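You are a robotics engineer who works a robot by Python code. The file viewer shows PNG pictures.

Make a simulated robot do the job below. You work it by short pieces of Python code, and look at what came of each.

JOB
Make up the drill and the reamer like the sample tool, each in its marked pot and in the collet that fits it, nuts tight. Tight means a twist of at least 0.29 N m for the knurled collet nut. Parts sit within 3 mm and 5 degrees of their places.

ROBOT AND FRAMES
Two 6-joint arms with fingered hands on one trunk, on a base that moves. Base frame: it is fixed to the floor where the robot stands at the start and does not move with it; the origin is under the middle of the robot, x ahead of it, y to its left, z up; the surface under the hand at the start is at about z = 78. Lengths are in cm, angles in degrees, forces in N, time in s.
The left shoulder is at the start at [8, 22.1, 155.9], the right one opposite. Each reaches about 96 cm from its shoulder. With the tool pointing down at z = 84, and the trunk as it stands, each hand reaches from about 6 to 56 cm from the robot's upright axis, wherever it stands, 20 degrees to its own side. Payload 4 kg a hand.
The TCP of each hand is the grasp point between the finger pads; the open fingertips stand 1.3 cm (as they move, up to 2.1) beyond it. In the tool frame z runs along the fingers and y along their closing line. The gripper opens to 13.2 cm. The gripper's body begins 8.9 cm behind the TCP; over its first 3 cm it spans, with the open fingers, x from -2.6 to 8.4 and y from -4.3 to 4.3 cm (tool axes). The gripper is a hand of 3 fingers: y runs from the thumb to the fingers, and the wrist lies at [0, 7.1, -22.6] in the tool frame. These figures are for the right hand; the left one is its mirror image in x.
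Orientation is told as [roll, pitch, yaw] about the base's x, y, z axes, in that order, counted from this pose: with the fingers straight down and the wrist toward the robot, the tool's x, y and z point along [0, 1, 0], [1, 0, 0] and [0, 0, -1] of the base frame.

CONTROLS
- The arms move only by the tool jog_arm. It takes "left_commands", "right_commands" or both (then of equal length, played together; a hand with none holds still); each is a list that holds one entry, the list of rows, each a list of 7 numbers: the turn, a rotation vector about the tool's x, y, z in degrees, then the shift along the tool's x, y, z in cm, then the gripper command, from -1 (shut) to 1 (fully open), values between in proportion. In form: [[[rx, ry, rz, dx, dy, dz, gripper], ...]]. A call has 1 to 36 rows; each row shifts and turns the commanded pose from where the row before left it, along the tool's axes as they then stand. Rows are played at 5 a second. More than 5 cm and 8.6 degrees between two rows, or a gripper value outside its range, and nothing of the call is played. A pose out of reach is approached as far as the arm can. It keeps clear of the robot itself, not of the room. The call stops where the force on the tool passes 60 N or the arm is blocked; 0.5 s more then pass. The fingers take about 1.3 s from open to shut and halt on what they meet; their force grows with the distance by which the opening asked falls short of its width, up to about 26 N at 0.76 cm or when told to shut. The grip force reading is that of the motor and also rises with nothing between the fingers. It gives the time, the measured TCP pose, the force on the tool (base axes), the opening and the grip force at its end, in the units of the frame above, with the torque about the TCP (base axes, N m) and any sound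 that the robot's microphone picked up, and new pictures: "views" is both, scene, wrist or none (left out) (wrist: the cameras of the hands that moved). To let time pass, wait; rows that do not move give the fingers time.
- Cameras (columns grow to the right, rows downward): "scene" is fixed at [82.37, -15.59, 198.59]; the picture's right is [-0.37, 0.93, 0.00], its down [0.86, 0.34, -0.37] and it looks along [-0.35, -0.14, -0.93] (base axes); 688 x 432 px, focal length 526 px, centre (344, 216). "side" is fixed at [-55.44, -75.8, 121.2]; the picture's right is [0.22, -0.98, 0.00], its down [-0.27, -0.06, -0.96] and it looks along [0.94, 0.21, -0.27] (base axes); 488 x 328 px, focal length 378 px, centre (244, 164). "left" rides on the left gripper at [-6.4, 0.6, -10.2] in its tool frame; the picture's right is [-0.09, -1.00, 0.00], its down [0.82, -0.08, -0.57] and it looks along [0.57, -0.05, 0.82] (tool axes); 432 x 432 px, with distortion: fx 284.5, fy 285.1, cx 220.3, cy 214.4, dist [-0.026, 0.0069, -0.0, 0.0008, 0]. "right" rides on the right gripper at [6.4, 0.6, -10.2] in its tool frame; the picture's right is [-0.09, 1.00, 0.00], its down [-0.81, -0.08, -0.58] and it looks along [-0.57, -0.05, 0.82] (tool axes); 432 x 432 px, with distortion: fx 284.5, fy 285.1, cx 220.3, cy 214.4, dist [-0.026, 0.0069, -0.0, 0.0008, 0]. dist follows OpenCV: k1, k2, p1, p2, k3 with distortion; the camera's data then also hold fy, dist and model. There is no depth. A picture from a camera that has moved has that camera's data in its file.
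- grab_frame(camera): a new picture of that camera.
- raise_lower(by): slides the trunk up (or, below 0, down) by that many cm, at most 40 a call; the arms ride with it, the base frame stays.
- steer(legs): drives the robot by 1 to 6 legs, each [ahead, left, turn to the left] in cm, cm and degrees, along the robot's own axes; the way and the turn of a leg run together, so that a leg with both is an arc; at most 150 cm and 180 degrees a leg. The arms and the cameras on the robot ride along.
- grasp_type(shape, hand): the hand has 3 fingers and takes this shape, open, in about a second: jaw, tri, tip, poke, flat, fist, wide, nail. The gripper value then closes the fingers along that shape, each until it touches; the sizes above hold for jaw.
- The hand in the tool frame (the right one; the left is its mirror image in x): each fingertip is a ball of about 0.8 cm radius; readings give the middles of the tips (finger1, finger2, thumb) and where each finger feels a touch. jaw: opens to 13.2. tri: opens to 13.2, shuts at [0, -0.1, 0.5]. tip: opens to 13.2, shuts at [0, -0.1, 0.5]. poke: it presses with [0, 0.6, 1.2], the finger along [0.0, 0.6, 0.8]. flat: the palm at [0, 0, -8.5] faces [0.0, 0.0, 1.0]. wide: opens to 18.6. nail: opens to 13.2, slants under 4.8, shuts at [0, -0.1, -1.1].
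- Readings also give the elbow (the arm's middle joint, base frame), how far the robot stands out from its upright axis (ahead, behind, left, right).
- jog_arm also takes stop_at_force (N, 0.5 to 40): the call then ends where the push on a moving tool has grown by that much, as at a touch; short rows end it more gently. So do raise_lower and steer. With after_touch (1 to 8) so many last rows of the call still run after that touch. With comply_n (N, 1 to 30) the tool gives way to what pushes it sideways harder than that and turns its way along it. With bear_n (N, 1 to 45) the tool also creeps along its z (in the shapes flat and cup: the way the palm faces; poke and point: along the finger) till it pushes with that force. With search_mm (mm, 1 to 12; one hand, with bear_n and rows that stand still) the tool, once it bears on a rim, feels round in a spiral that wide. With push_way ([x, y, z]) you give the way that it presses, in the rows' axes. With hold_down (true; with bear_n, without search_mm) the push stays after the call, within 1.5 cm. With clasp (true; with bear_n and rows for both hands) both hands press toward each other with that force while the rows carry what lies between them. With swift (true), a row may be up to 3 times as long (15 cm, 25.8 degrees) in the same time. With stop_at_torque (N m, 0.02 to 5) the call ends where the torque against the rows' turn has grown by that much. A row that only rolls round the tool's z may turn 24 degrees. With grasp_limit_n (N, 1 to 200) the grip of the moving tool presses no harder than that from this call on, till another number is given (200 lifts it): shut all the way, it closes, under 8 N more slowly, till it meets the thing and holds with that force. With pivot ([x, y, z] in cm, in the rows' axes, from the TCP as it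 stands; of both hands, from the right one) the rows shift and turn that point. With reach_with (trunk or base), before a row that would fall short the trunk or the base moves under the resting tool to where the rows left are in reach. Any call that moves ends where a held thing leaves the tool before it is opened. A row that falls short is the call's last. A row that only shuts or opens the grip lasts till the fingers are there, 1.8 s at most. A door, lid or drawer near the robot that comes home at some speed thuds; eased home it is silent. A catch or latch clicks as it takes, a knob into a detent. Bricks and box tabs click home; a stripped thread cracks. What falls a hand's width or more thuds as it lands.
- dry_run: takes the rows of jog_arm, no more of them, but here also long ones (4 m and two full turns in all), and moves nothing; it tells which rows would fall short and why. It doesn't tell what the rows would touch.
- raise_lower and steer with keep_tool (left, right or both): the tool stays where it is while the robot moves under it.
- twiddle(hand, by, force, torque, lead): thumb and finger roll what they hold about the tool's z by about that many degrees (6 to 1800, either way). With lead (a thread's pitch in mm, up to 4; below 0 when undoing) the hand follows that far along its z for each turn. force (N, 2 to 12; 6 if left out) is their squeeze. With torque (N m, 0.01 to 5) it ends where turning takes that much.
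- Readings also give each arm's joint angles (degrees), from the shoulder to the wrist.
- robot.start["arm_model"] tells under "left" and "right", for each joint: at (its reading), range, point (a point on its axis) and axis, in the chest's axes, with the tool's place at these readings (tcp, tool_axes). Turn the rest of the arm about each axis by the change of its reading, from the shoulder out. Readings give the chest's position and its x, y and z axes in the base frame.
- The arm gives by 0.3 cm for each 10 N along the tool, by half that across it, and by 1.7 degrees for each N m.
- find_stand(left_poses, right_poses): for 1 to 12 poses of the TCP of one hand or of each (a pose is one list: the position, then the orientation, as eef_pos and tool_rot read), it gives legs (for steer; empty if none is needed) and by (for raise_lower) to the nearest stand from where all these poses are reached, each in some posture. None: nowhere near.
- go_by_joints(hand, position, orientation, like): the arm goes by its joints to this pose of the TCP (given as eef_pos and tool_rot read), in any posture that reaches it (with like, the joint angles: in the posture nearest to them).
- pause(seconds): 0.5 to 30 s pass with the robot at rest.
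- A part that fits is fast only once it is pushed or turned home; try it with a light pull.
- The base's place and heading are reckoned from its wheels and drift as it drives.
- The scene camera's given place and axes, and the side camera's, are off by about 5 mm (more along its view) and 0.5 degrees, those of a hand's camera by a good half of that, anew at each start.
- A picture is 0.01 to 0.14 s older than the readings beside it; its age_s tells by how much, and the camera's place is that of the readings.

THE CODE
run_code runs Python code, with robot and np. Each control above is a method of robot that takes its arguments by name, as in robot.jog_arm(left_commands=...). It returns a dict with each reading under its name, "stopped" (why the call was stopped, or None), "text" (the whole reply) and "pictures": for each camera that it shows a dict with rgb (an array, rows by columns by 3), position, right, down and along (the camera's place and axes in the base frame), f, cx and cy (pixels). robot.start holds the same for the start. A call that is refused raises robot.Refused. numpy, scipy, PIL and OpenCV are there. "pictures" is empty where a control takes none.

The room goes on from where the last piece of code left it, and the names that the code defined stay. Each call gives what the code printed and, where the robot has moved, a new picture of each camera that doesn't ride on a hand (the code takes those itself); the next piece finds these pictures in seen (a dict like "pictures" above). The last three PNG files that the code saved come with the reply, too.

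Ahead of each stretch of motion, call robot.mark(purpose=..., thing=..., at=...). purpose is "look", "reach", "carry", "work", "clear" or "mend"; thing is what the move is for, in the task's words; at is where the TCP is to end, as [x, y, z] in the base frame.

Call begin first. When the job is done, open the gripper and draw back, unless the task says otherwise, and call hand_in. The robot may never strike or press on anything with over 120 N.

Request:
begin()

```text
The code runs in /workdir/runs/start0.
clock: 0.0
left_eef_pos: [60.03, 21.94, 94.28]
left_tool_rot: [0.1, 0.1, 0.0]
left_force: [0.2, 0.8, -0.1]
left_ft_torque: [0.02, 0.0, -0.02]
left_opening: 13.21
left_grip_force: 0.0
left_shape: jaw
left_fingertips: [[-1.17, 7.4, 0.52], [1.18, 7.37, 0.52], [0.01, -7.57, 0.47]]
left_joint angles: [0.0, 39.3, 0.0, 36.1, 0.0, -115.3, 0.0]
left_elbow: [35.01, 22.19, 129.02]
right_eef_pos: [21.45, -62.4, 94.17]
right_tool_rot: [0.2, 0.0, 0.0]
right_force: [-0.1, -0.2, 0.2]
right_ft_torque: [0.01, -0.05, 0.01]
right_opening: 13.18
right_grip_force: 0.0
right_shape: jaw
right_fingertips: [[1.2, 7.42, 0.49], [-1.23, 7.4, 0.47], [-0.03, -7.49, 0.4]]
right_joint angles: [63.3, 10.9, 0.0, 80.6, -37.0, -108.0, -69.8]
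right_elbow: [13.25, -31.52, 119.69]
trunk travel left (down, up): [-81.1, 2.9]
robot x, y, heading: [-0.18, 0.2, -0.1]
stands out: [72.6, 29.0, 29.1, 67.5]
chest position: [0.46, -0.16, 155.86]
chest axes: [[1.0, 0.0, -0.0024], [0.0, 1.0, 0.0009], [0.0024, -0.0009, 1.0]]
at 0 s; pictures: scene, side
```

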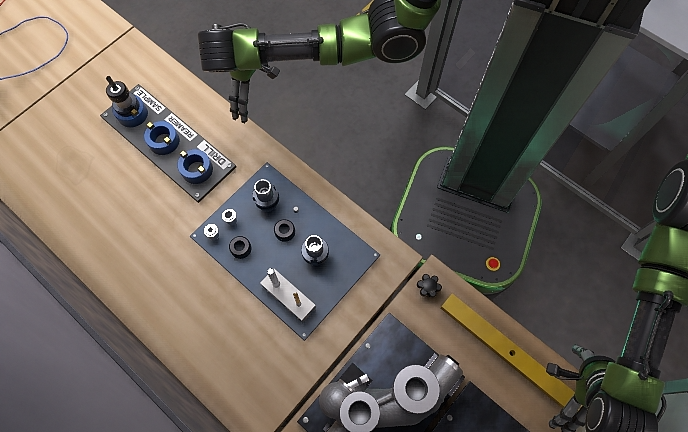

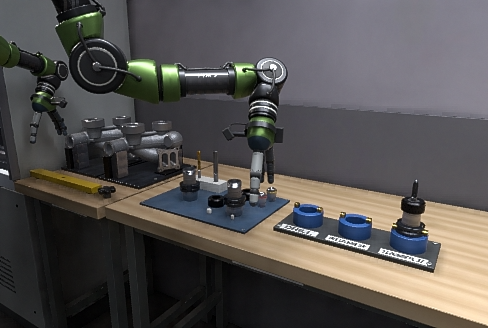

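```python
import numpy as np, cv2, os
from PIL import Image
print(os.getcwd())
print(robot.start.keys())
for k,v in robot.start.items():
    if k not in('pictures','text'): print(k,v)
P=robot.start['pictures']
for k,v in P.items():
    print(k,{a:b for a,b in v.items() if a!='rgb'}, v['rgb'].shape)
def crop(img,x0,y0,x1,y1,s,name):
    c=img[y0:y1,x0:x1]
    c=cv2.resize(c,None,fx=s,fy=s,interpolation=cv2.INTER_CUBIC)
    Image.fromarray(c).save(name)
crop(P['scene']['rgb'],90,60,390,350,4,'a.png')
crop(P['side']['rgb'],130,130,450,280,4,'b.png')
r=robot.grab_frame(camera='right')
print(r.keys())
Image.fromarray(cv2.resize(r['pictures']['right']['rgb'],None,fx=2,fy=2,interpolation=cv2.INTER_CUBIC)).save('c.png')
```

```text
/workdir/runs/start0
dict_keys(['stopped', 'text', 'clock', 'left_eef_pos', 'left_tool_rot', 'left_force', 'left_ft_torque', 'left_opening', 'left_grip_force', 'left_shape', 'left_fingertips', 'left_joint angles', 'left_elbow', 'right_eef_pos', 'right_tool_rot', 'right_force', 'right_ft_torque', 'right_opening', 'right_grip_force', 'right_shape', 'right_fingertips', 'right_joint angles', 'right_elbow', 'trunk travel left (down, up)', 'robot x, y, heading', 'stands out', 'chest position', 'chest axes', 'pictures', 'arm_model'])
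stopped None
clock 0.0
left_eef_pos [60.03, 21.94, 94.28]
left_tool_rot [0.1, 0.1, 0.0]
left_force [0.2, 0.8, -0.1]
left_ft_torque [0.02, 0.0, -0.02]
left_opening 13.21
left_grip_force 0.0
left_shape jaw
left_fingertips [[-1.17, 7.4, 0.52], [1.18, 7.37, 0.52], [0.01, -7.57, 0.47]]
left_joint angles [0.0, 39.3, 0.0, 36.1, 0.0, -115.3, 0.0]
left_elbow [35.01, 22.19, 129.02]
right_eef_pos [21.45, -62.4, 94.17]
right_tool_rot [0.2, 0.0, 0.0]
right_force [-0.1, -0.2, 0.2]
right_ft_torque [0.01, -0.05, 0.01]
right_opening 13.18
right_grip_force 0.0
right_shape jaw
right_fingertips [[1.2, 7.42, 0.49], [-1.23, 7.4, 0.47], [-0.03, -7.49, 0.4]]
right_joint angles [63.3, 10.9, 0.0, 80.6, -37.0, -108.0, -69.8]
right_elbow [13.25, -31.52, 119.69]
trunk travel left (down, up) [-81.1, 2.9]
robot x, y, heading [-0.18, 0.2, -0.1]
stands out [72.6, 29.0, 29.1, 67.5]
chest position [0.46, -0.16, 155.86]
chest axes [[1.0, 0.0, -0.0024], [0.0, 1.0, 0.0009], [0.0024, -0.0009, 1.0]]
arm_model {'left': {'at': [0.0, 39.26, 0.0, 36.12, 0.0, -115.3, 0.01], 'range': [[-107.0, 107.0], [-66.0, 124.0], [0.0, 0.0], [2.0, 147.0], [-164.0, 164.0], [-115.0, 115.0], [-172.0, 172.0]], 'point': [[7.6, 22.24, 10.37], [7.63, 22.23, 0.01], [14.77, 22.22, -8.68], [34.36, 22.21, -26.56], [44.0, 22.2, -32.97], [66.52, 22.2, -38.79], [62.04, 22.19, -44.17]], 'axis': [[-0.0024, 0.0009, 1.0], [0.0, -1.0, 0.0009], [0.0, 0.0, 0.0], [0.0, -1.0, 0.0009], [-0.9682, 0.0002, 0.2501], [0.0001, -1.0, 0.001], [0.64, 0.0008, 0.7684]], 'slides': [False, False, False, False, False, False, False], 'tcp': [59.53, 22.17, -61.38], 'tool_axes': [[-0.0001, 1.0, -0.001], [1.0, 0.0001, 0.0037], [0.0037, -0.001, -1.0]]}, 'right': {'at': [63.26, 10.89, 0.0, 80.57, -37.04, -107.95, -69.78], 'range': [[-107.0, 107.0], [-66.0, 124.0], [0.0, 0.0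], [2.0, 147.0], [-164.0, 164.0], [-115.0, 115.0], [-172.0, 172.0]], 'point': [[7.6, -21.93, 10.41], [7.63, -21.94, 0.05], [8.61, -23.84, -10.99], [12.58, -31.62, -36.03], [17.55, -41.48, -39.53], [28.01, -62.25, -38.89], [23.53, -62.25, -44.27]], 'axis': [[0.0024, -0.0009, -1.0], [-0.893, -0.45, -0.0017], [0.0, 0.0, 0.0], [-0.893, -0.45, -0.0017], [0.4498, -0.8927, 0.0273], [-0.7212, -0.3449, 0.6008], [-0.6399, -0.0007, -0.7685]], 'slides': [False, False, False, False, False, False, False], 'tcp': [21.03, -62.27, -61.48], 'tool_axes': [[0.0001, 1.0, -0.001], [1.0, -0.0001, 0.0038], [0.0038, -0.001, -1.0]]}}
scene {'position': array([ 82.37, -15.59, 198.59]), 'right': array([-0.3714,  0.9285,  0.    ]), 'down': array([ 0.8615,  0.3446, -0.3729]), 'along': array([-0.3462, -0.1385, -0.9279]), 'f': 525.5, 'cx': 344.0, 'cy': 216.0, 'age_s': 0.083} (432, 688, 3)
right {'position': array([ 22.23, -55.92, 104.42]), 'right': array([ 9.96e-01, -8.99e-02, -8.00e-04]), 'down': array([-0.073 , -0.8144,  0.5757]), 'along': array([-0.0525, -0.5733, -0.8176]), 'f': 284.5, 'cx': 220.3, 'cy': 214.4, 'fy': 285.1, 'dist': array([-0.026 ,  0.0069, -0.    ,  0.0008,  0.    ]), 'model': 'radial', 'age_s': 0.055} (432, 432, 3)
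left {'position': array([ 60.66,  15.61, 104.36]), 'right': array([-0.9958, -0.0914,  0.0019]), 'down': array([-0.0736,  0.8135,  0.5769]), 'along': array([-0.0543,  0.5743, -0.8168]), 'f': 284.5, 'cx': 220.3, 'cy': 214.4, 'fy': 285.1, 'dist': array([-0.026 ,  0.0069, -0.    ,  0.0008,  0.    ]), 'model': 'radial', 'age_s': 0.055} (432, 432, 3)
side {'position': array([-55.44, -75.8 , 121.2 ]), 'right': array([ 0.2172, -0.9761,  0.    ]), 'down': array([-0.2653, -0.059 , -0.9624]), 'along': array([ 0.9394,  0.209 , -0.2718]), 'f': 377.8, 'cx': 244.0, 'cy': 164.0, 'age_s': 0.096} (328, 488, 3)
dict_keys(['stopped', 'text', 'taken', 'pictures'])
at 0 s; pictures: a.png, b.png, c.png
```

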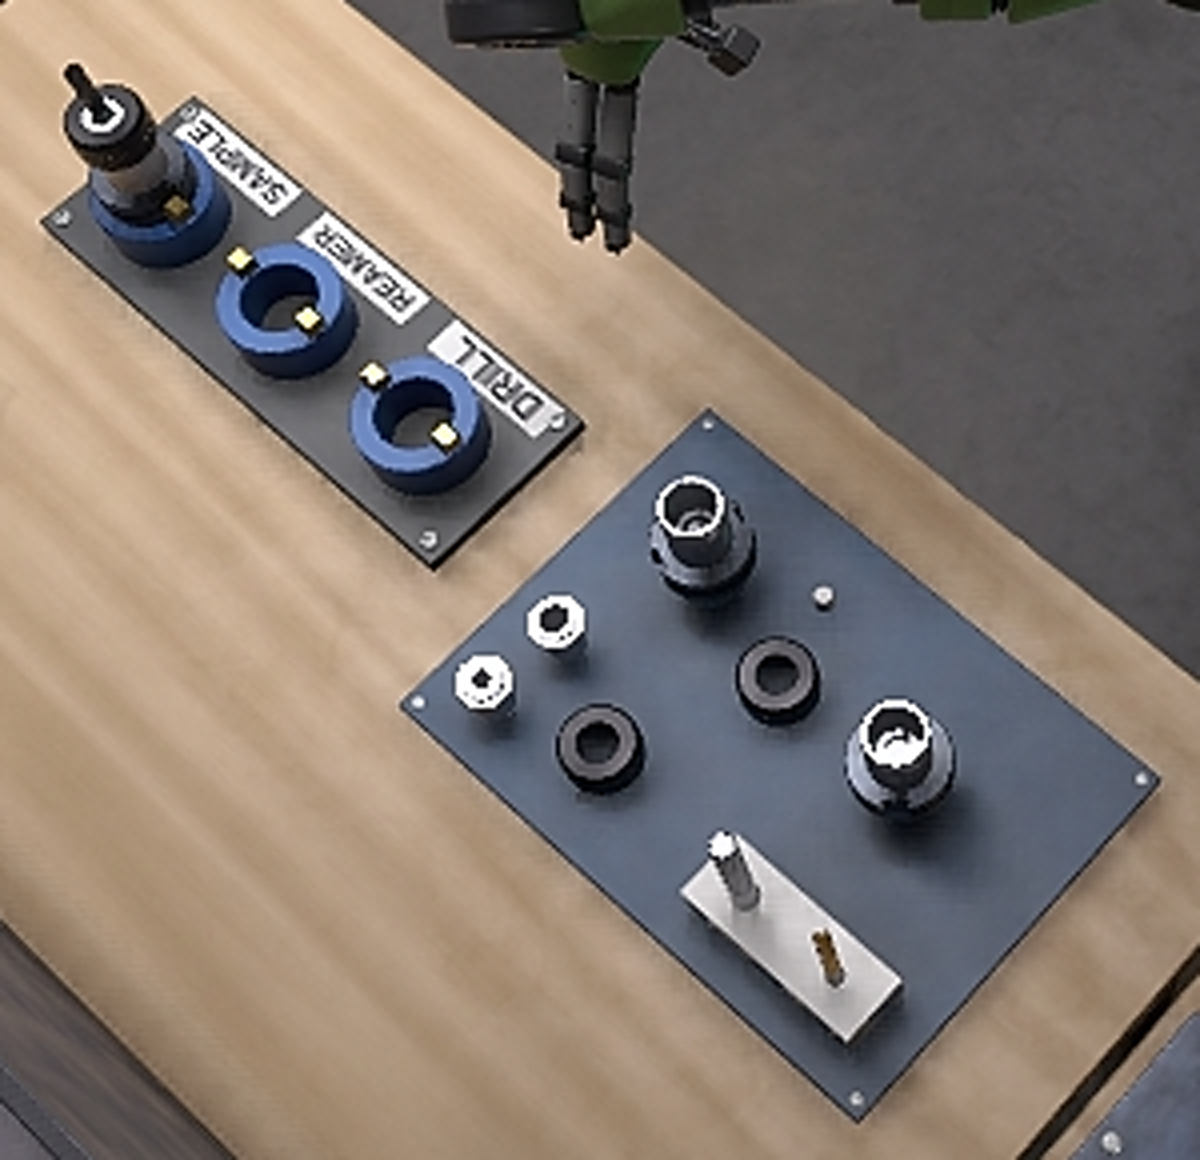

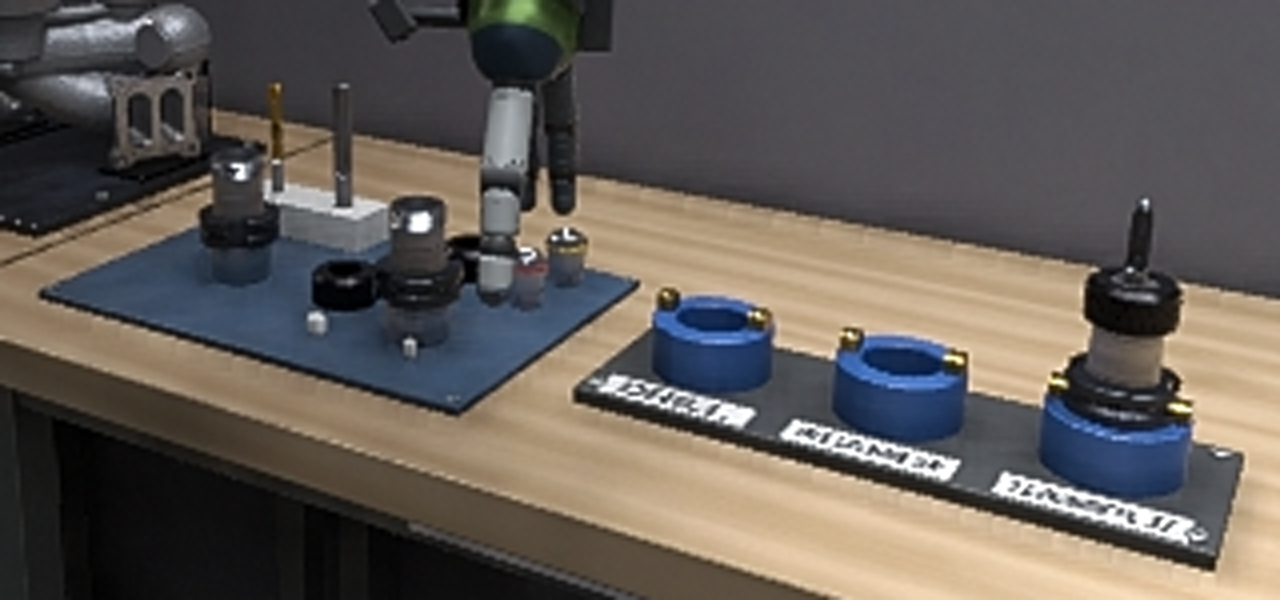

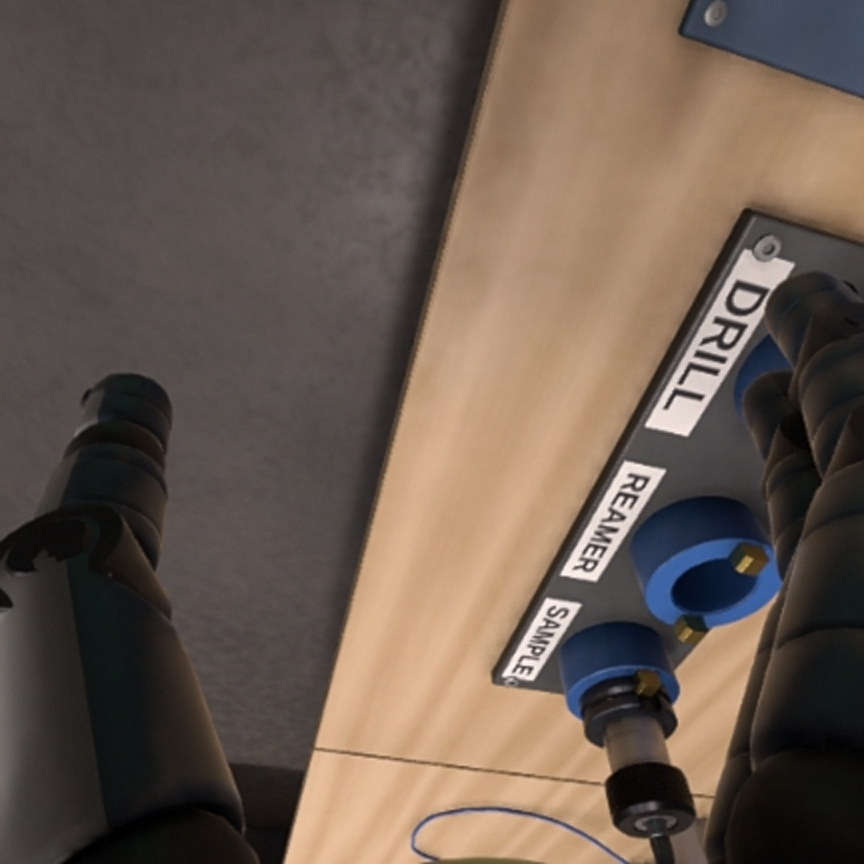

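```python
def grab(cam,n=1):
    ims=[]
    for i in range(n):
        p=robot.grab_frame(camera=cam)['pictures'][cam]
        ims.append(p['rgb'].astype(np.float32))
    p=dict(p); p['rgbf']=np.mean(ims,0); p['rgb']=np.clip(p['rgbf']+0.5,0,255).astype(np.uint8)
    return p
S0=grab('scene',8); D0=grab('side',8); R0=grab('right',4); L0=grab('left',2)
def crop(img,x0,y0,x1,y1,s,name=None,gamma=1.0,grid=0):
    c=img[y0:y1,x0:x1].astype(np.float32)
    c=255*(np.clip(c,0,255)/255)**gamma
    c=cv2.resize(c,None,fx=s,fy=s,interpolation=cv2.INTER_CUBIC)
    c=np.clip(c,0,255).astype(np.uint8).copy()
    if grid:
        for x in range((x0+grid-1)//grid*grid,x1,grid):
            X=int((x-x0+0.5)*s); cv2.line(c,(X,0),(X,8),(255,255,0),1); cv2.putText(c,str(x),(X+2,18),cv2.FONT_HERSHEY_SIMPLEX,0.4,(255,255,0),1)
        for y in range((y0+grid-1)//grid*grid,y1,grid):
            Y=int((y-y0+0.5)*s); cv2.line(c,(0,Y),(8,Y),(255,255,0),1); cv2.putText(c,str(y),(10,Y+4),cv2.FONT_HERSHEY_SIMPLEX,0.4,(255,255,0),1)
    if name: Image.fromarray(c).save(name)
    return c
crop(S0['rgbf'],190,165,340,325,7,'a.png',0.7,10)
crop(D0['rgbf'],165,140,295,230,9,'b.png',0.6,10)
crop(D0['rgbf'],280,170,445,275,7,'c.png',0.6,10)
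```

```text
at 0 s; pictures: a.png, b.png, c.png
```

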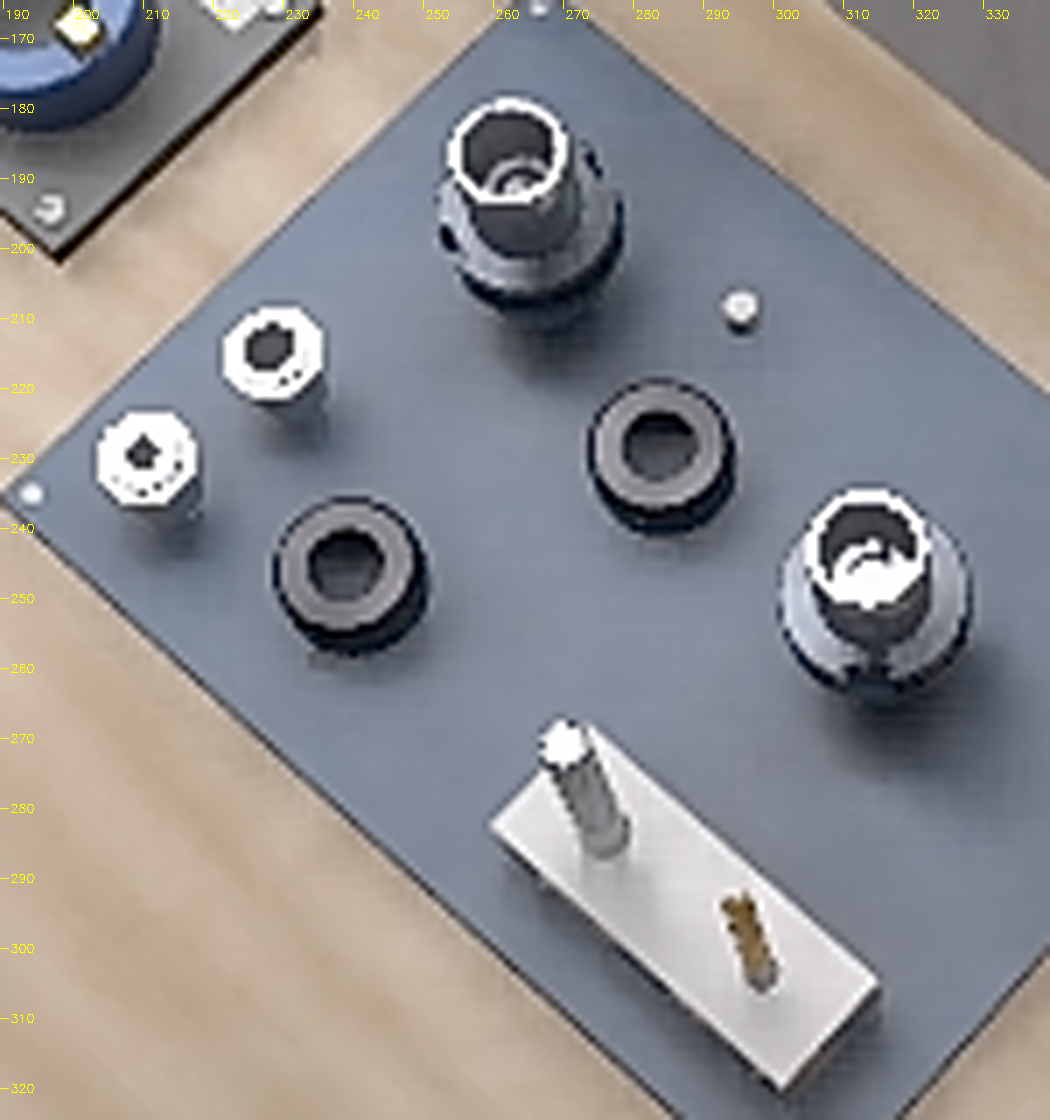

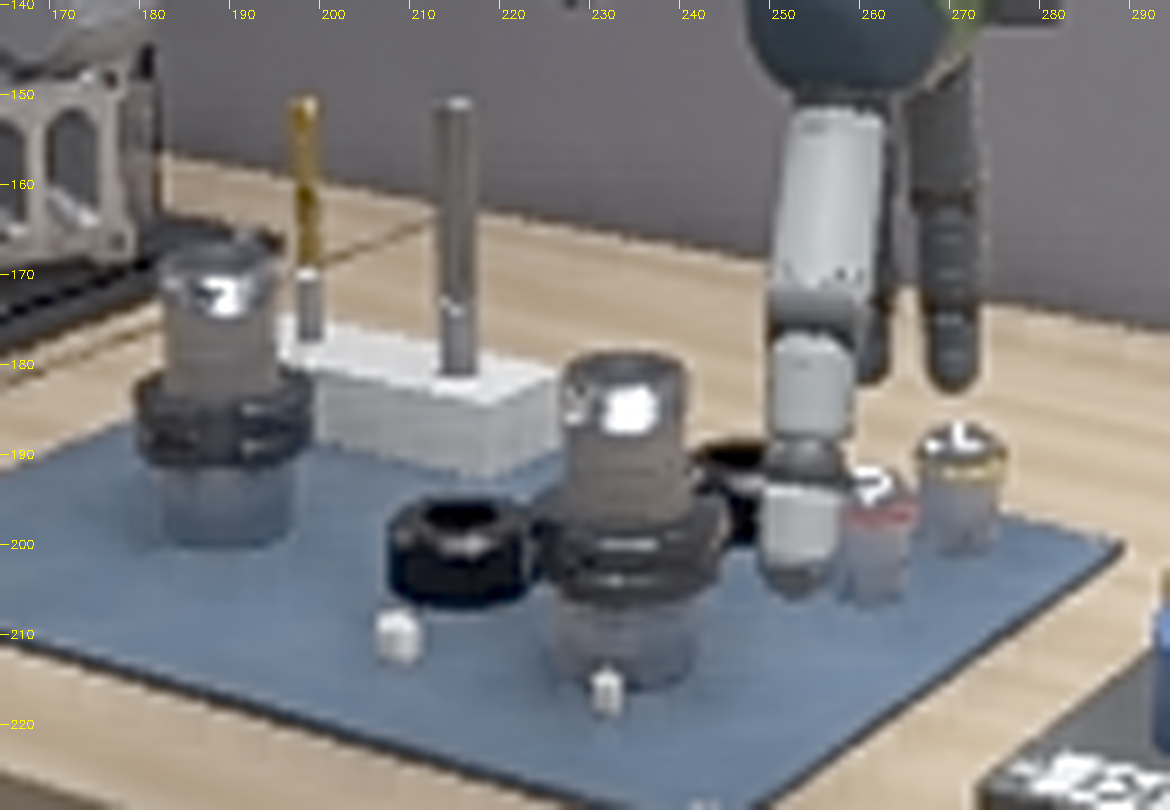

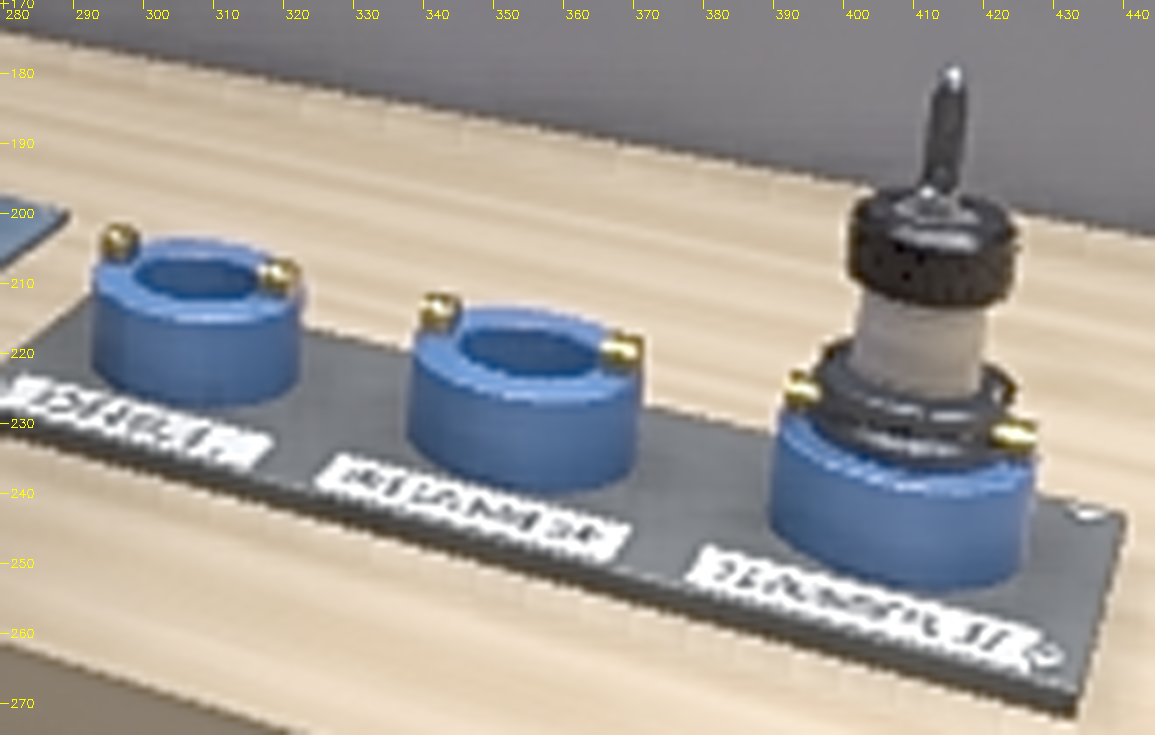

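```python
def camR(p):
    R=np.array([p['right'],p['down'],p['along']],float)
    U,_,Vt=np.linalg.svd(R); return U@Vt
def KD(p):
    off=0.5
    K=np.array([[p['f'],0,p['cx']-off],[0,p.get('fy',p['f']),p['cy']-off],[0,0,1]],float)
    return K,np.array(p.get('dist',np.zeros(5)),float)
def ray(p,u,v):
    K,D=KD(p)
    x=cv2.undistortPoints(np.array([[[u,v]]],float),K,D)[0,0]
    d=camR(p).T@np.array([x[0],x[1],1.0]); return np.array(p['position'],float),d/np.linalg.norm(d)
def proj(p,X):
    X=np.atleast_2d(np.array(X,float)); K,D=KD(p)
    c=(X-np.array(p['position']))@camR(p).T
    x=c[:,0]/c[:,2]; y=c[:,1]/c[:,2]; r2=x*x+y*y
    k=1+D[0]*r2+D[1]*r2*r2+D[4]*r2**3
    xd=x*k+2*D[2]*x*y+D[3]*(r2+2*x*x); yd=y*k+D[2]*(r2+2*y*y)+2*D[3]*x*y
    return np.stack([K[0,0]*xd+K[0,2],K[1,1]*yd+K[1,2]],1)
def onz(p,u,v,z):
    o,d=ray(p,u,v); return o+d*(z-o[2])/d[2]
def tri(*obs):
    A=np.zeros((3,3));b=np.zeros(3);rs=[]
    for p,u,v in obs:
        o,d=ray(p,u,v); M=np.eye(3)-np.outer(d,d); A+=M;b+=M@o; rs.append((o,M))
    X=np.linalg.solve(A,b); return X,[round(float(np.linalg.norm(M@(X-o))),2) for o,M in rs]
np.set_printoptions(precision=2,suppress=True,linewidth=150)
pts={'holderA top':((262.2,186.0),(234,181)),'holderB top':((313.4,242.6),(188.7,168.3)),
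'collet big':((228.6,215),(261,193)),'collet small':((210.6,230),(271.3,188.3)),
'nut1':((283.8,228),(216,196.8)),'reamer top':((270,270.7),(215.2,151)),'drill top':((294.8,293.6),(198.4,150.5)),
'reamer foot':((276.3,284.5),(215.5,180.6)),'drill foot':((298.3,304.2),(199,177)),'pin':((295.4,208.3),(208.8,208.3)),
'tray corner':((190,236),(289.5,199.5))}
for k,(a,b) in pts.items():
    print(k,*tri((S0,*a),(D0,*b)))
crop(S0['rgbf'],95,70,240,205,8,'a.png',0.7,10)
crop(R0['rgbf'],235,100,432,432,3,'b.png',0.6,10)
Image.fromarray(L0['rgb']).save('c.png')
```

```text
holderA top [ 41.23 -51.95  88.13] [0.36, 0.36]
holderB top [ 49.58 -35.53  88.28] [0.33, 0.33]
collet big [ 48.99 -58.17  82.29] [0.28, 0.28]
collet small [ 53.98 -60.47  82.21] [0.24, 0.24]
nut1 [ 46.64 -44.94  80.84] [0.3, 0.3]
reamer top [ 59.74 -40.99  91.61] [0.29, 0.29]
drill top [ 62.14 -34.33  90.83] [0.27, 0.27]
reamer foot [ 60.01 -40.78  81.32] [0.27, 0.27]
drill foot [ 62.29 -34.23  81.41] [0.32, 0.32]
pin [ 40.48 -44.67  79.61] [0.36, 0.36]
tray corner [ 56.25 -65.98  78.14] [0.24, 0.24]
at 0 s; pictures: a.png, b.png, c.png
```

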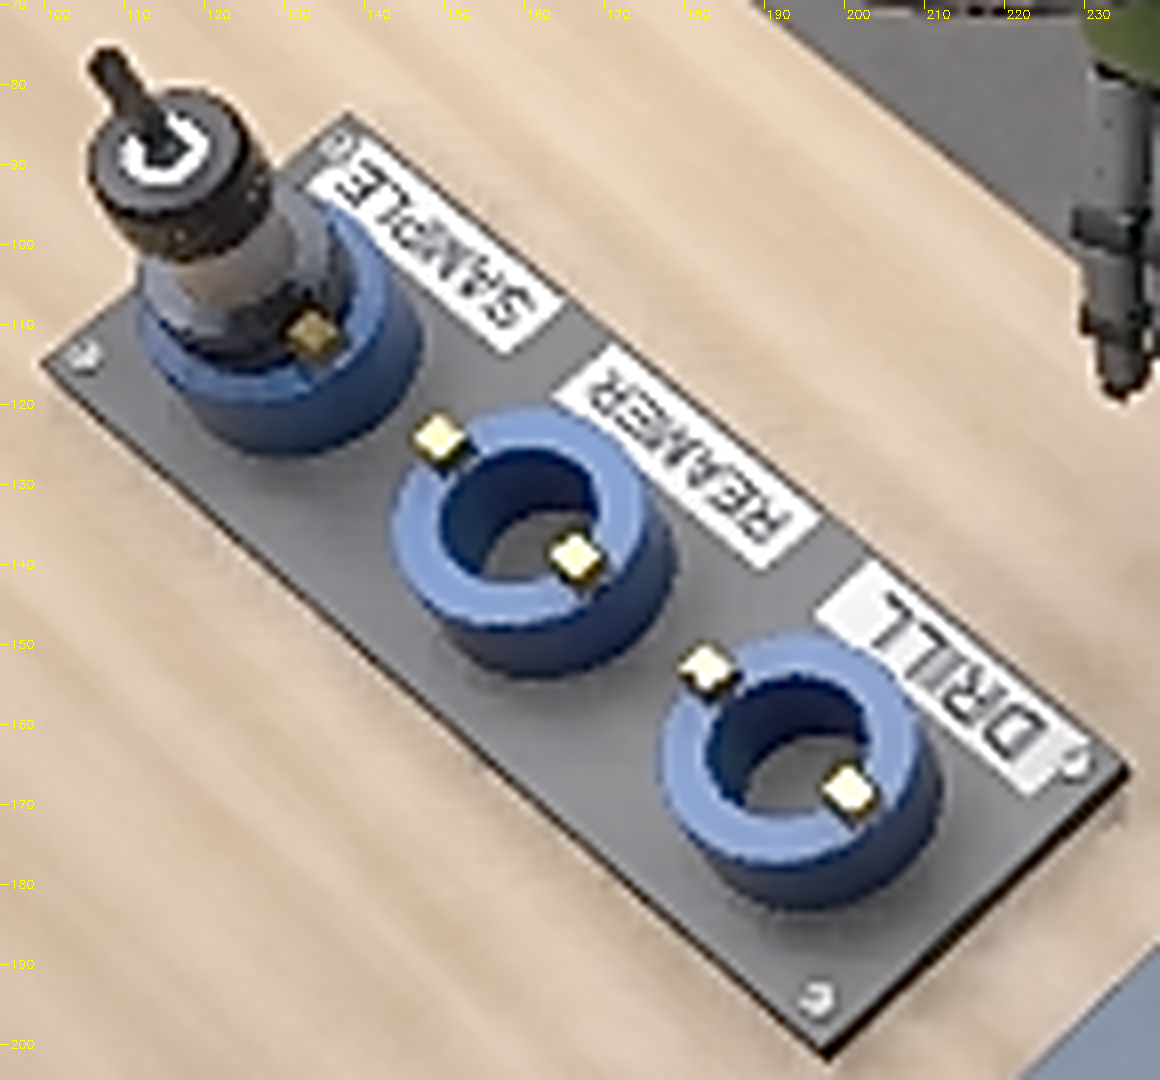

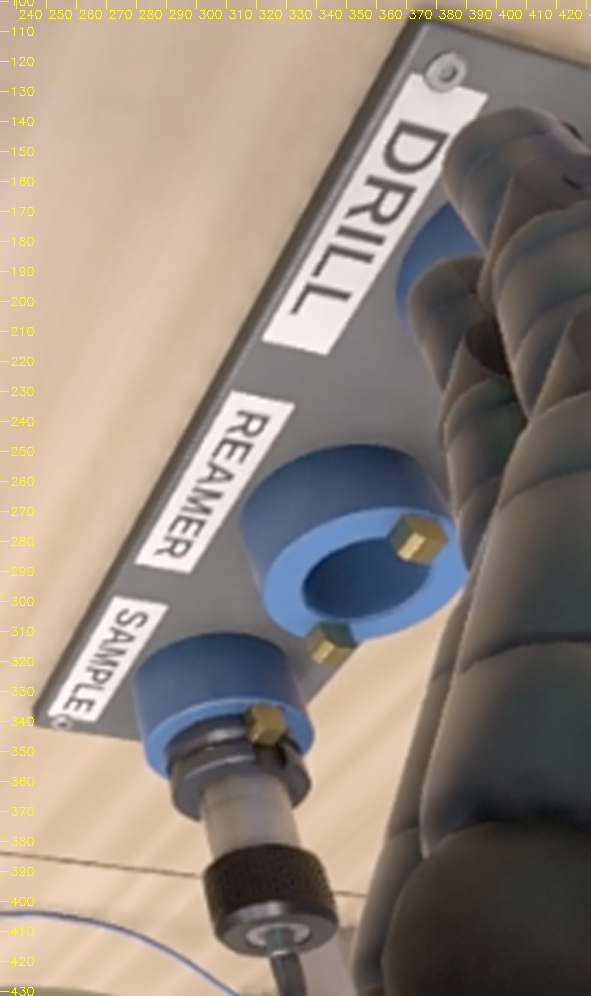

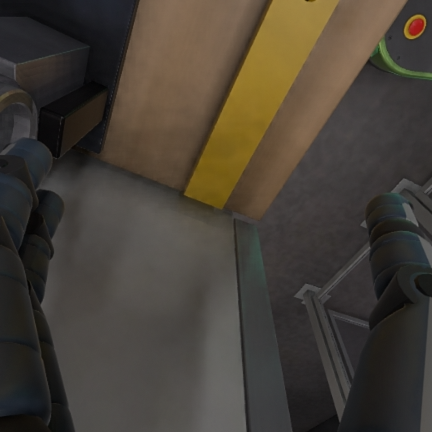

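```python
print('key reamer near', *tri((S0,166.4,138.8),(D0,342.3,212.5),(R0,375.3,280.5)))
print('key reamer far', *tri((S0,149.3,124.1),(D0,368.2,218.2),(R0,345.0,317.0)))
print('key drill near', *tri((S0,200.4,168.0),(D0,296.4,202.5)))
print('key drill far', *tri((S0,182.8,152.6),(D0,319.2,207.5)))
print('screw drill', *tri((S0,228.8,164.8),(R0,383.3,124)))
print('screw sample', *tri((S0,136.5,88),(R0,255.3,340.3),(D0,428.5,263)))
print('sample tip', *tri((S0,107.7,77.3),(D0,415.6,179.5)))
print('sample nut top', *tri((S0,114.7,88.4),(D0,413.3,200),(R0,327.7,411)))
print('pot reamer', *tri((S0,159.2,134.0),(D0,355.0,219.7),(R0,356.7,292.5)))
print('pot drill', *tri((S0,192.8,163),(D0,307.7,208.8)))
print('label DRILL c1', *tri((S0,203,139.5),(R0,321.7,213)))
print('label DRILL c2', *tri((S0,196.3,145.7),(R0,343.3,217.5)))
print('label REAM c1', *tri((S0,196.8,134.3),(R0,311.7,230)))
print('label REAM c2', *tri((S0,189.8,140.7),(R0,332.3,234)))
print('tray screw',*tri((S0,266.6,165.7),(R0,357.5,6.5)))
for z in (78.3,):
  print('tray',[onz(S0,u,v,z) for u,v in [(190,236),(267,161.5),(380,254.5),(304.5,340)]])
  print('rack',[onz(S0,u,v,78.8) for u,v in [(138,83.5),(235.5,165),(197.8,201),(99.5,114.3)]])
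  print('nut2',onz(S0,239,245.2,80.8))
```

```text
key reamer near [ 36.84 -81.22  83.39] [0.48, 0.33, 0.23]
key reamer far [ 34.62 -87.37  83.4 ] [0.42, 0.4, 0.12]
key drill near [ 40.77 -69.46  83.51] [0.46, 0.46]
key drill far [ 38.61 -75.54  83.48] [0.43, 0.43]
screw drill [ 35.91 -65.29  79.55] [0.25, 0.25]
screw sample [ 23.98 -99.26  78.73] [0.39, 0.07, 0.41]
sample tip [ 31.63 -96.13  94.81] [0.18, 0.18]
sample nut top [ 31.66 -96.29  90.11] [0.31, 0.39, 0.16]
pot reamer [ 35.82 -84.36  82.23] [0.41, 0.38, 0.21]
pot drill [ 39.82 -72.51  82.32] [0.38, 0.38]
label DRILL c1 [ 31.68 -74.99  79.01] [0.31, 0.31]
label DRILL c2 [ 34.05 -75.64  79.23] [0.31, 0.31]
label REAM c1 [ 30.84 -77.34  78.88] [0.27, 0.27]
label REAM c2 [ 33.26 -78.08  78.97] [0.27, 0.27]
tray screw [ 32.31 -56.46  79.13] [0.23, 0.23]
tray [array([ 56.32, -66.17,  78.3 ]), array([ 30.89, -57.38,  78.3 ]), array([ 43.59, -21.69,  78.3 ]), array([ 68.81, -30.48,  78.3 ])]
rack [array([  22.44, -100.05,   78.8 ]), array([ 35.01, -64.26,  78.8 ]), array([ 47.51, -68.52,  78.8 ]), array([  34.84, -104.58,   78.8 ])]
nut2 [ 54.61 -53.28  80.8 ]
at 0 s; pictures: none, as the robot has not moved
```

```python
from scipy.spatial.transform import Rotation as Rot
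from scipy.optimize import least_squares
AM=robot.start['arm_model']
R00=np.array([[0,1,0],[1,0,0],[0,0,-1.]]).T
def Rtool(rpy): return Rot.from_euler('xyz',rpy,degrees=True).as_matrix()@R00
def rpy_of(R): return Rot.from_matrix(R@R00.T).as_euler('xyz',degrees=True)
def fk(hand,q,full=False):
    m=AM[hand]; R=np.eye(3); t=np.zeros(3); pts=[]
    for i in range(7):
        a=np.array(m['axis'][i]); p=np.array(m['point'][i])
        pts.append(R@p+t)
        if np.linalg.norm(a)<0.1: continue
        Ri=Rot.from_rotvec(a/np.linalg.norm(a)*np.radians(q[i]-m['at'][i])).as_matrix()
        t=R@(p-Ri@p)+t; R=R@Ri
    P=R@np.array(m['tcp'])+t; Rt=R@np.array(m['tool_axes']).T
    return (P,Rt,pts) if full else (P,Rt)
idx=[0,1,3,4,5,6]
def ik(hand,P,R,chest,head,q0):
    Rc=Rot.from_euler('z',head,degrees=True).as_matrix()
    Pl=Rc.T@(np.array(P)-chest); Rl=Rc.T@R
    rg=np.array(AM[hand]['range'])[idx]
    def f(x):
        q=np.zeros(7);q[idx]=x
        p,r=fk(hand,q); return np.r_[p-Pl,30*Rot.from_matrix(r@Rl.T).as_rotvec()]
    s=least_squares(f,np.clip(np.array(q0)[idx],rg[:,0]+.01,rg[:,1]-.01),bounds=(rg[:,0],rg[:,1]),xtol=1e-5,ftol=1e-5,max_nfev=40)
    q=np.zeros(7);q[idx]=s.x
    return q,np.linalg.norm(s.fun)
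print('edge',[onz(S0,u,v,78) for u,v in [(133,26),(247,119),(388,231),(420,257),(436,256),(553,349)]])
print('base',[onz(S0,u,v,22) for u,v in [(393,232),(425,151),(497,293),(540,200)]])
crop(S0['rgbf'],290,130,688,432,3,'a.png',0.7,20)
crop(D0['rgbf'],0,30,250,328,4,'b.png',0.5,20)
print(robot.find_stand(right_poses=[[62.2,-34.3,89,0,0,-60],[35.8,-84.4,88,0,0,-60],[35.8,-84.4,102,0,0,-60],[54,-60.5,81,0,0,-60],[54.6,-53.3,79.5,0,0,-60]]))
```

```text
edge [array([   5.14, -112.06,   78.  ]), array([ 21.16, -67.83,  78.  ]), array([ 37.13, -21.97,  78.  ]), array([ 40.52, -12.58,  78.  ]), array([38.86, -9.1 , 78.  ]), array([49.89, 22.05, 78.  ])]
base [array([ 15.81, -23.15,  22.  ]), array([-19.64, -22.96,  22.  ]), array([23.5 , 17.39, 22.  ]), array([-15.95,  22.65,  22.  ])]
{'stopped': None, 'text': 'legs: None\nby: None', 'legs': None, 'by': None, 'pictures': {}}
at 0 s; pictures: scene, side, a.png, b.png
```

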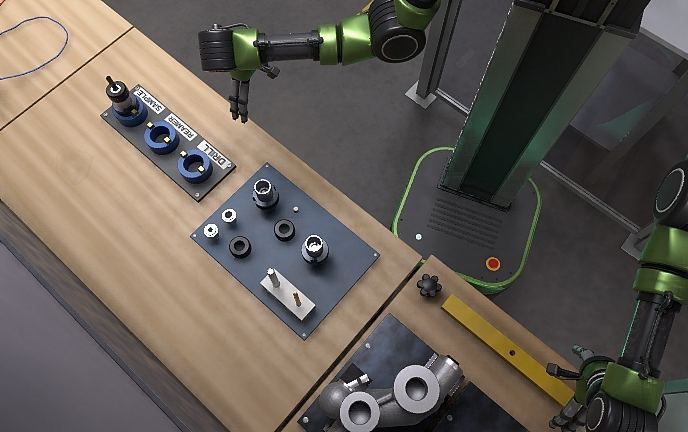

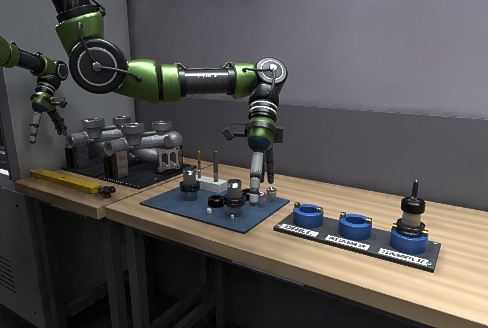

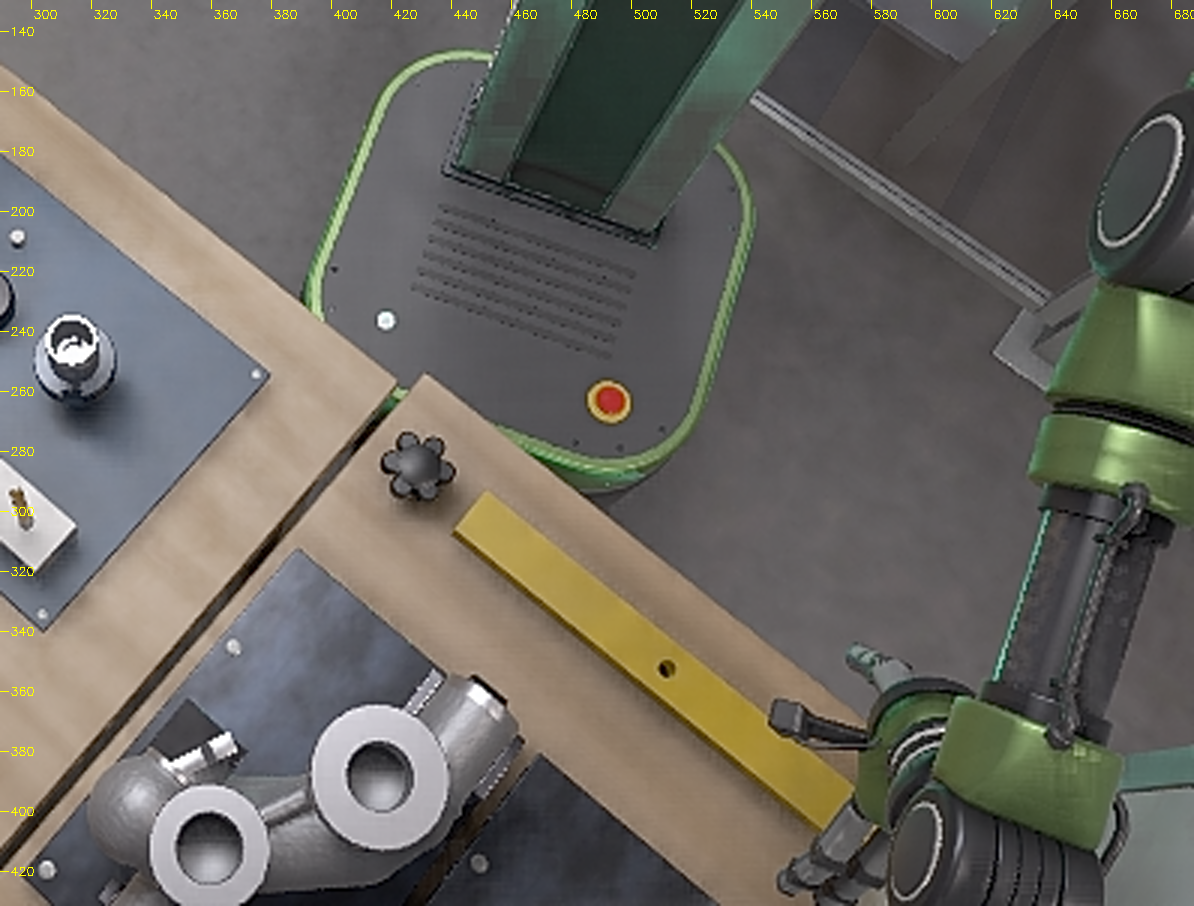

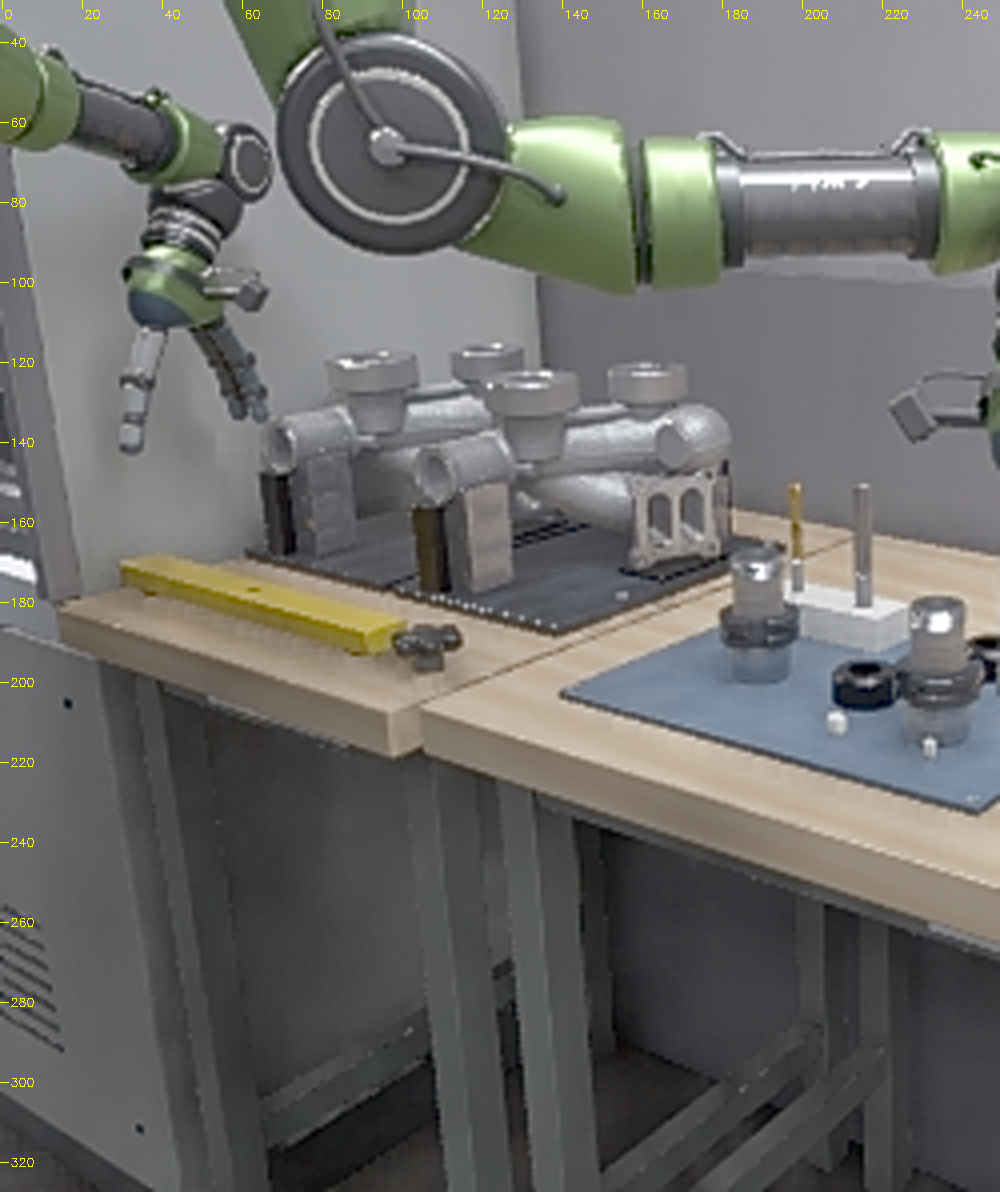

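```python
print('casting',*tri((S0,416,388),(D0,132,124)), *tri((S0,359.5,412),(D0,161,121.5)))
# analytic IK (spherical wrist)
def make_ik(hand):
    q=np.zeros(7); P,R,pts=fk(hand,q,True)
    m=AM[hand]
    # axes at zero
    Rr=np.eye(3); ax=[]
    for i in range(7):
        a=np.array(m['axis'][i]); ax.append(Rr@a)
        if np.linalg.norm(a)>0.1: Rr=Rr@Rot.from_rotvec(a/np.linalg.norm(a)*np.radians(-m['at'][i])).as_matrix()
    return P,R,pts,ax
for h in('right','left'):
    P_,R_,pts_,ax_=make_ik(h); print(h,P_,'\n',R_,'\n',np.array(pts_),'\n',np.array(ax_), R_.T@(pts_[5]-P_))
```

```text
casting [71.19 -5.48 97.19] [0.22, 0.22] [ 78.9  -13.58  97.19] [0.26, 0.26]
right [ 16.93 -22.03 -93.45] 
 [[-0.    0.76  0.64]
 [ 1.    0.   -0.  ]
 [-0.    0.64 -0.76]] 
 [[  7.6  -21.93  10.41]
 [  7.63 -21.94   0.05]
 [  7.65 -21.94 -11.2 ]
 [ 11.51 -21.97 -37.43]
 [  7.73 -21.98 -48.38]
 [  7.79 -22.01 -71.65]
 [  7.8  -22.02 -78.65]] 
 [[ 0. -0. -1.]
 [ 0. -1.  0.]
 [ 0.  0.  0.]
 [ 0. -1.  0.]
 [ 0. -0. -1.]
 [ 0. -1.  0.]
 [ 0. -0. -1.]] [  0.     7.07 -22.56]
left [ 16.93  22.15 -93.49] 
 [[ 0.    0.76  0.64]
 [ 1.    0.   -0.  ]
 [-0.    0.64 -0.76]] 
 [[  7.6   22.24  10.37]
 [  7.63  22.23   0.01]
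 [  7.66  22.22 -11.24]
 [ 11.51  22.2  -37.48]
 [  7.74  22.19 -48.42]
 [  7.8   22.17 -71.68]
 [  7.81  22.16 -78.69]] 
 [[-0.  0.  1.]
 [ 0. -1.  0.]
 [ 0.  0.  0.]
 [-0. -1.  0.]
 [-0.  0.  1.]
 [ 0. -1.  0.]
 [-0.  0.  1.]] [  0.01   7.07 -22.56]
at 0 s; pictures: none, as the robot has not moved
```

```python
Rz=lambda a:Rot.from_euler('z',a,degrees=True).as_matrix()
Ry=lambda a:Rot.from_euler('y',a,degrees=True).as_matrix()
def rz(a):
    a=np.radians(a);c,s=np.cos(a),np.sin(a);return np.array([[c,-s,0],[s,c,0],[0,0,1]])
def ry(a):
    a=np.radians(a);c,s=np.cos(a),np.sin(a);return np.array([[c,0,s],[0,1,0],[-s,0,c]])
R0z=make_ik('right')[1]
uu=3.88-37.48j; ff=-3.72-34.22j
def aik(P,R,chest,head,hand='right'):
    sg=-1 if hand=='right' else 1
    Rc=rz(head); Rl=Rc.T@R
    W=Rc.T@(np.array(P,float)+R@np.array([0,7.07,-22.56])-chest)-np.array([7.63,-21.94 if sg<0 else 22.23,0.03])
    az=np.degrees(np.arctan2(W[1],W[0])); w=np.hypot(W[0],W[1])+1j*W[2]
    c=(abs(w)**2-abs(uu)**2-abs(ff)**2)/(2*abs(uu)*abs(ff))
    if abs(c)>1: return []
    q4=np.arccos(c)-np.angle(ff/uu); q2=np.angle(w/(uu+ff*np.exp(1j*q4)))
    q2,q4=np.degrees([q2,q4])
    M=(rz(az)@ry(-(q2+q4))).T@Rl@R0z.T
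    out=[]
    for s in(1,-1):
        b=s*np.arccos(np.clip(M[2,2],-1,1)); a=np.arctan2(s*M[1,2],s*M[0,2]); g=np.arctan2(s*M[2,1],-s*M[2,0])
        out.append(np.array([sg*az,q2,0,q4,sg*np.degrees(a),-np.degrees(b),sg*np.degrees(g)]))
    return out
RG=np.array(AM['right']['range'])
def margin(q): return min(np.min((q-RG[:,0])[[0,1,4,5,6]]),np.min((RG[:,1]-q)[idx]),q[3]-20)
print(aik([21.45,-62.4,94.17],Rtool([0.2,0,0]),np.array([.46,-.16,155.86]),0))
nn=np.array([0.9415,-0.337,0]); tt=np.array([0.337,0.9415,0])
T={'hA':(41.2,-52,87),'hB':(49.6,-35.5,87),'cBig':(49,-58.2,81),'cSm':(54,-60.5,81),'n1':(46.6,-45,79.5),'n2':(54.6,-53.3,79.5),'ream':(60,-40.9,89),'drill':(62.2,-34.3,89),'pD':(39.7,-72.5,88),'pR':(35.7,-84.3,88)}
def ranges(P,chest,head,dzs=(0,10),mg=3):
    ys=np.arange(-260,101,5); ok=[]
    for y in ys:
        good=True
        for dz in dzs:
            s=aik(np.array(P)+[0,0,dz],Rtool([0,0,y]),chest,head)
            if not s or margin(s[0])<mg: good=False
        ok.append(good)
    o=[];st=None
    for y,k in zip(ys,ok):
        if k and st is None: st=y
        if not k and st is not None: o.append((int(st),int(y-5)));st=None
    if st is not None:o.append((int(st),int(ys[-1])))
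    return o
for (bx,by,hd,dz) in [(0,0,0,-20),(-3,-25,0,0),(-3,-25,0,-10),(-6,-38,-10,-5),(-3,-38,-20,-8),(-3,-42,-20,0)]:
    print((bx,by,hd,dz),'n',round(nn@[bx,by,0],1))
    ch=np.array([bx+.6,by-.3,155.86+dz])
    for k,v in T.items(): print('   ',k,ranges(v,ch,hd))
```

```text
[array([  63.16,   11.02,    0.  ,   80.  ,  -37.07, -107.93,  -69.59]), array([ 63.16,  11.02,   0.  ,  80.  , 142.93, 107.93, 110.41])]
(0, 0, 0, -20) n 0.0
    hA [(-260, -235), (-205, -155), (70, 100)]
    hB [(-260, -215), (-185, -135), (100, 100)]
    cBig [(-260, -235), (-210, -130), (50, 100)]
    cSm [(-260, -230), (-205, -120), (40, 100)]
    n1 [(-260, -225), (-200, -130), (65, 100)]
    n2 [(-260, -225), (-200, -120), (50, 100)]
    ream [(-260, -215), (-185, -125), (85, 100)]
    drill [(-260, -205), (-180, -115), (90, 100)]
    pD [(-260, -250), (-225, -150), (35, 100)]
    pR [(-260, -260), (-235, -165), (35, 100)]
(-3, -25, 0, 0) n 5.6
    hA [(-260, -200), (-175, -85), (70, 100)]
    hB [(-260, -175), (-155, -55), (85, 100)]
    cBig [(-260, -205), (-185, -75), (50, 100)]
    cSm [(-260, -205), (-185, -125), (95, 100)]
    n1 [(-260, -185), (-170, -45), (55, 100)]
    n2 [(-250, -195), (-180, -120)]
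    ream [(-260, -185), (-165, -80), (90, 100)]
    drill [(-235, -180), (-155, -100)]
    pD [(-260, -225), (-205, -110), (40, 100)]
    pR [(-260, -240), (-220, -120), (20, 100)]
(-3, -25, 0, -10) n 5.6
    hA [(-260, -200), (-175, -105), (90, 100)]
    hB [(-255, -180), (-155, -75)]
    cBig [(-260, -205), (-185, -95), (65, 100)]
    cSm [(-260, -205), (-185, -90), (60, 100)]
    n1 [(-260, -190), (-165, -75), (85, 100)]
    n2 [(-260, -200), (-175, -75), (65, 100)]
    ream [(-260, -185), (-160, -75), (90, 100)]
    drill [(-260, -180), (-155, -65), (90, 100)]
    pD [(-260, -230), (-205, -135), (60, 100)]
    pR [(-260, -245), (-220, -140), (40, 100)]
(-6, -38, -10, -5) n 7.2
    hA [(-260, -180), (-155, -70), (95, 100)]
    hB [(-250, -165), (-140, -60)]
    cBig [(-260, -185), (-165, -65), (75, 100)]
    cSm [(-250, -190), (-170, -110)]
    n1 [(-260, -170), (-150, -65), (100, 100)]
    n2 [(-220, -180), (-160, -125)]
    ream [(-205, -170), (-150, -120)]
    drill []
    pD [(-260, -205), (-185, -100), (70, 100)]
    pR [(-260, -225), (-200, -115), (55, 100)]
(-3, -38, -20, -8) n 10.0
    hA [(-260, -180), (-155, -75), (100, 100)]
    hB [(-255, -165), (-140, -50)]
    cBig [(-260, -185), (-165, -60), (70, 100)]
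    cSm [(-260, -190), (-170, -95), (100, 100)]
    n1 [(-260, -170), (-150, -50), (85, 100)]
    n2 [(-235, -180), (-160, -110)]
    ream [(-210, -175), (-150, -115)]
    drill []
    pD [(-260, -205), (-180, -105), (75, 100)]
    pR [(-260, -225), (-200, -120), (60, 100)]
(-3, -42, -20, 0) n 11.3
    hA [(-260, -175), (-150, -50), (85, 100)]
    hB [(-185, -160), (-140, -115)]
    cBig [(-230, -180), (-165, -115)]
    cSm []
    n1 [(-185, -165), (-150, -130)]
    n2 []
    ream []
    drill []
    pD [(-260, -200), (-180, -85), (65, 100)]
    pR [(-260, -215), (-195, -100), (50, 100)]
at 0 s; pictures: none, as the robot has not moved
```

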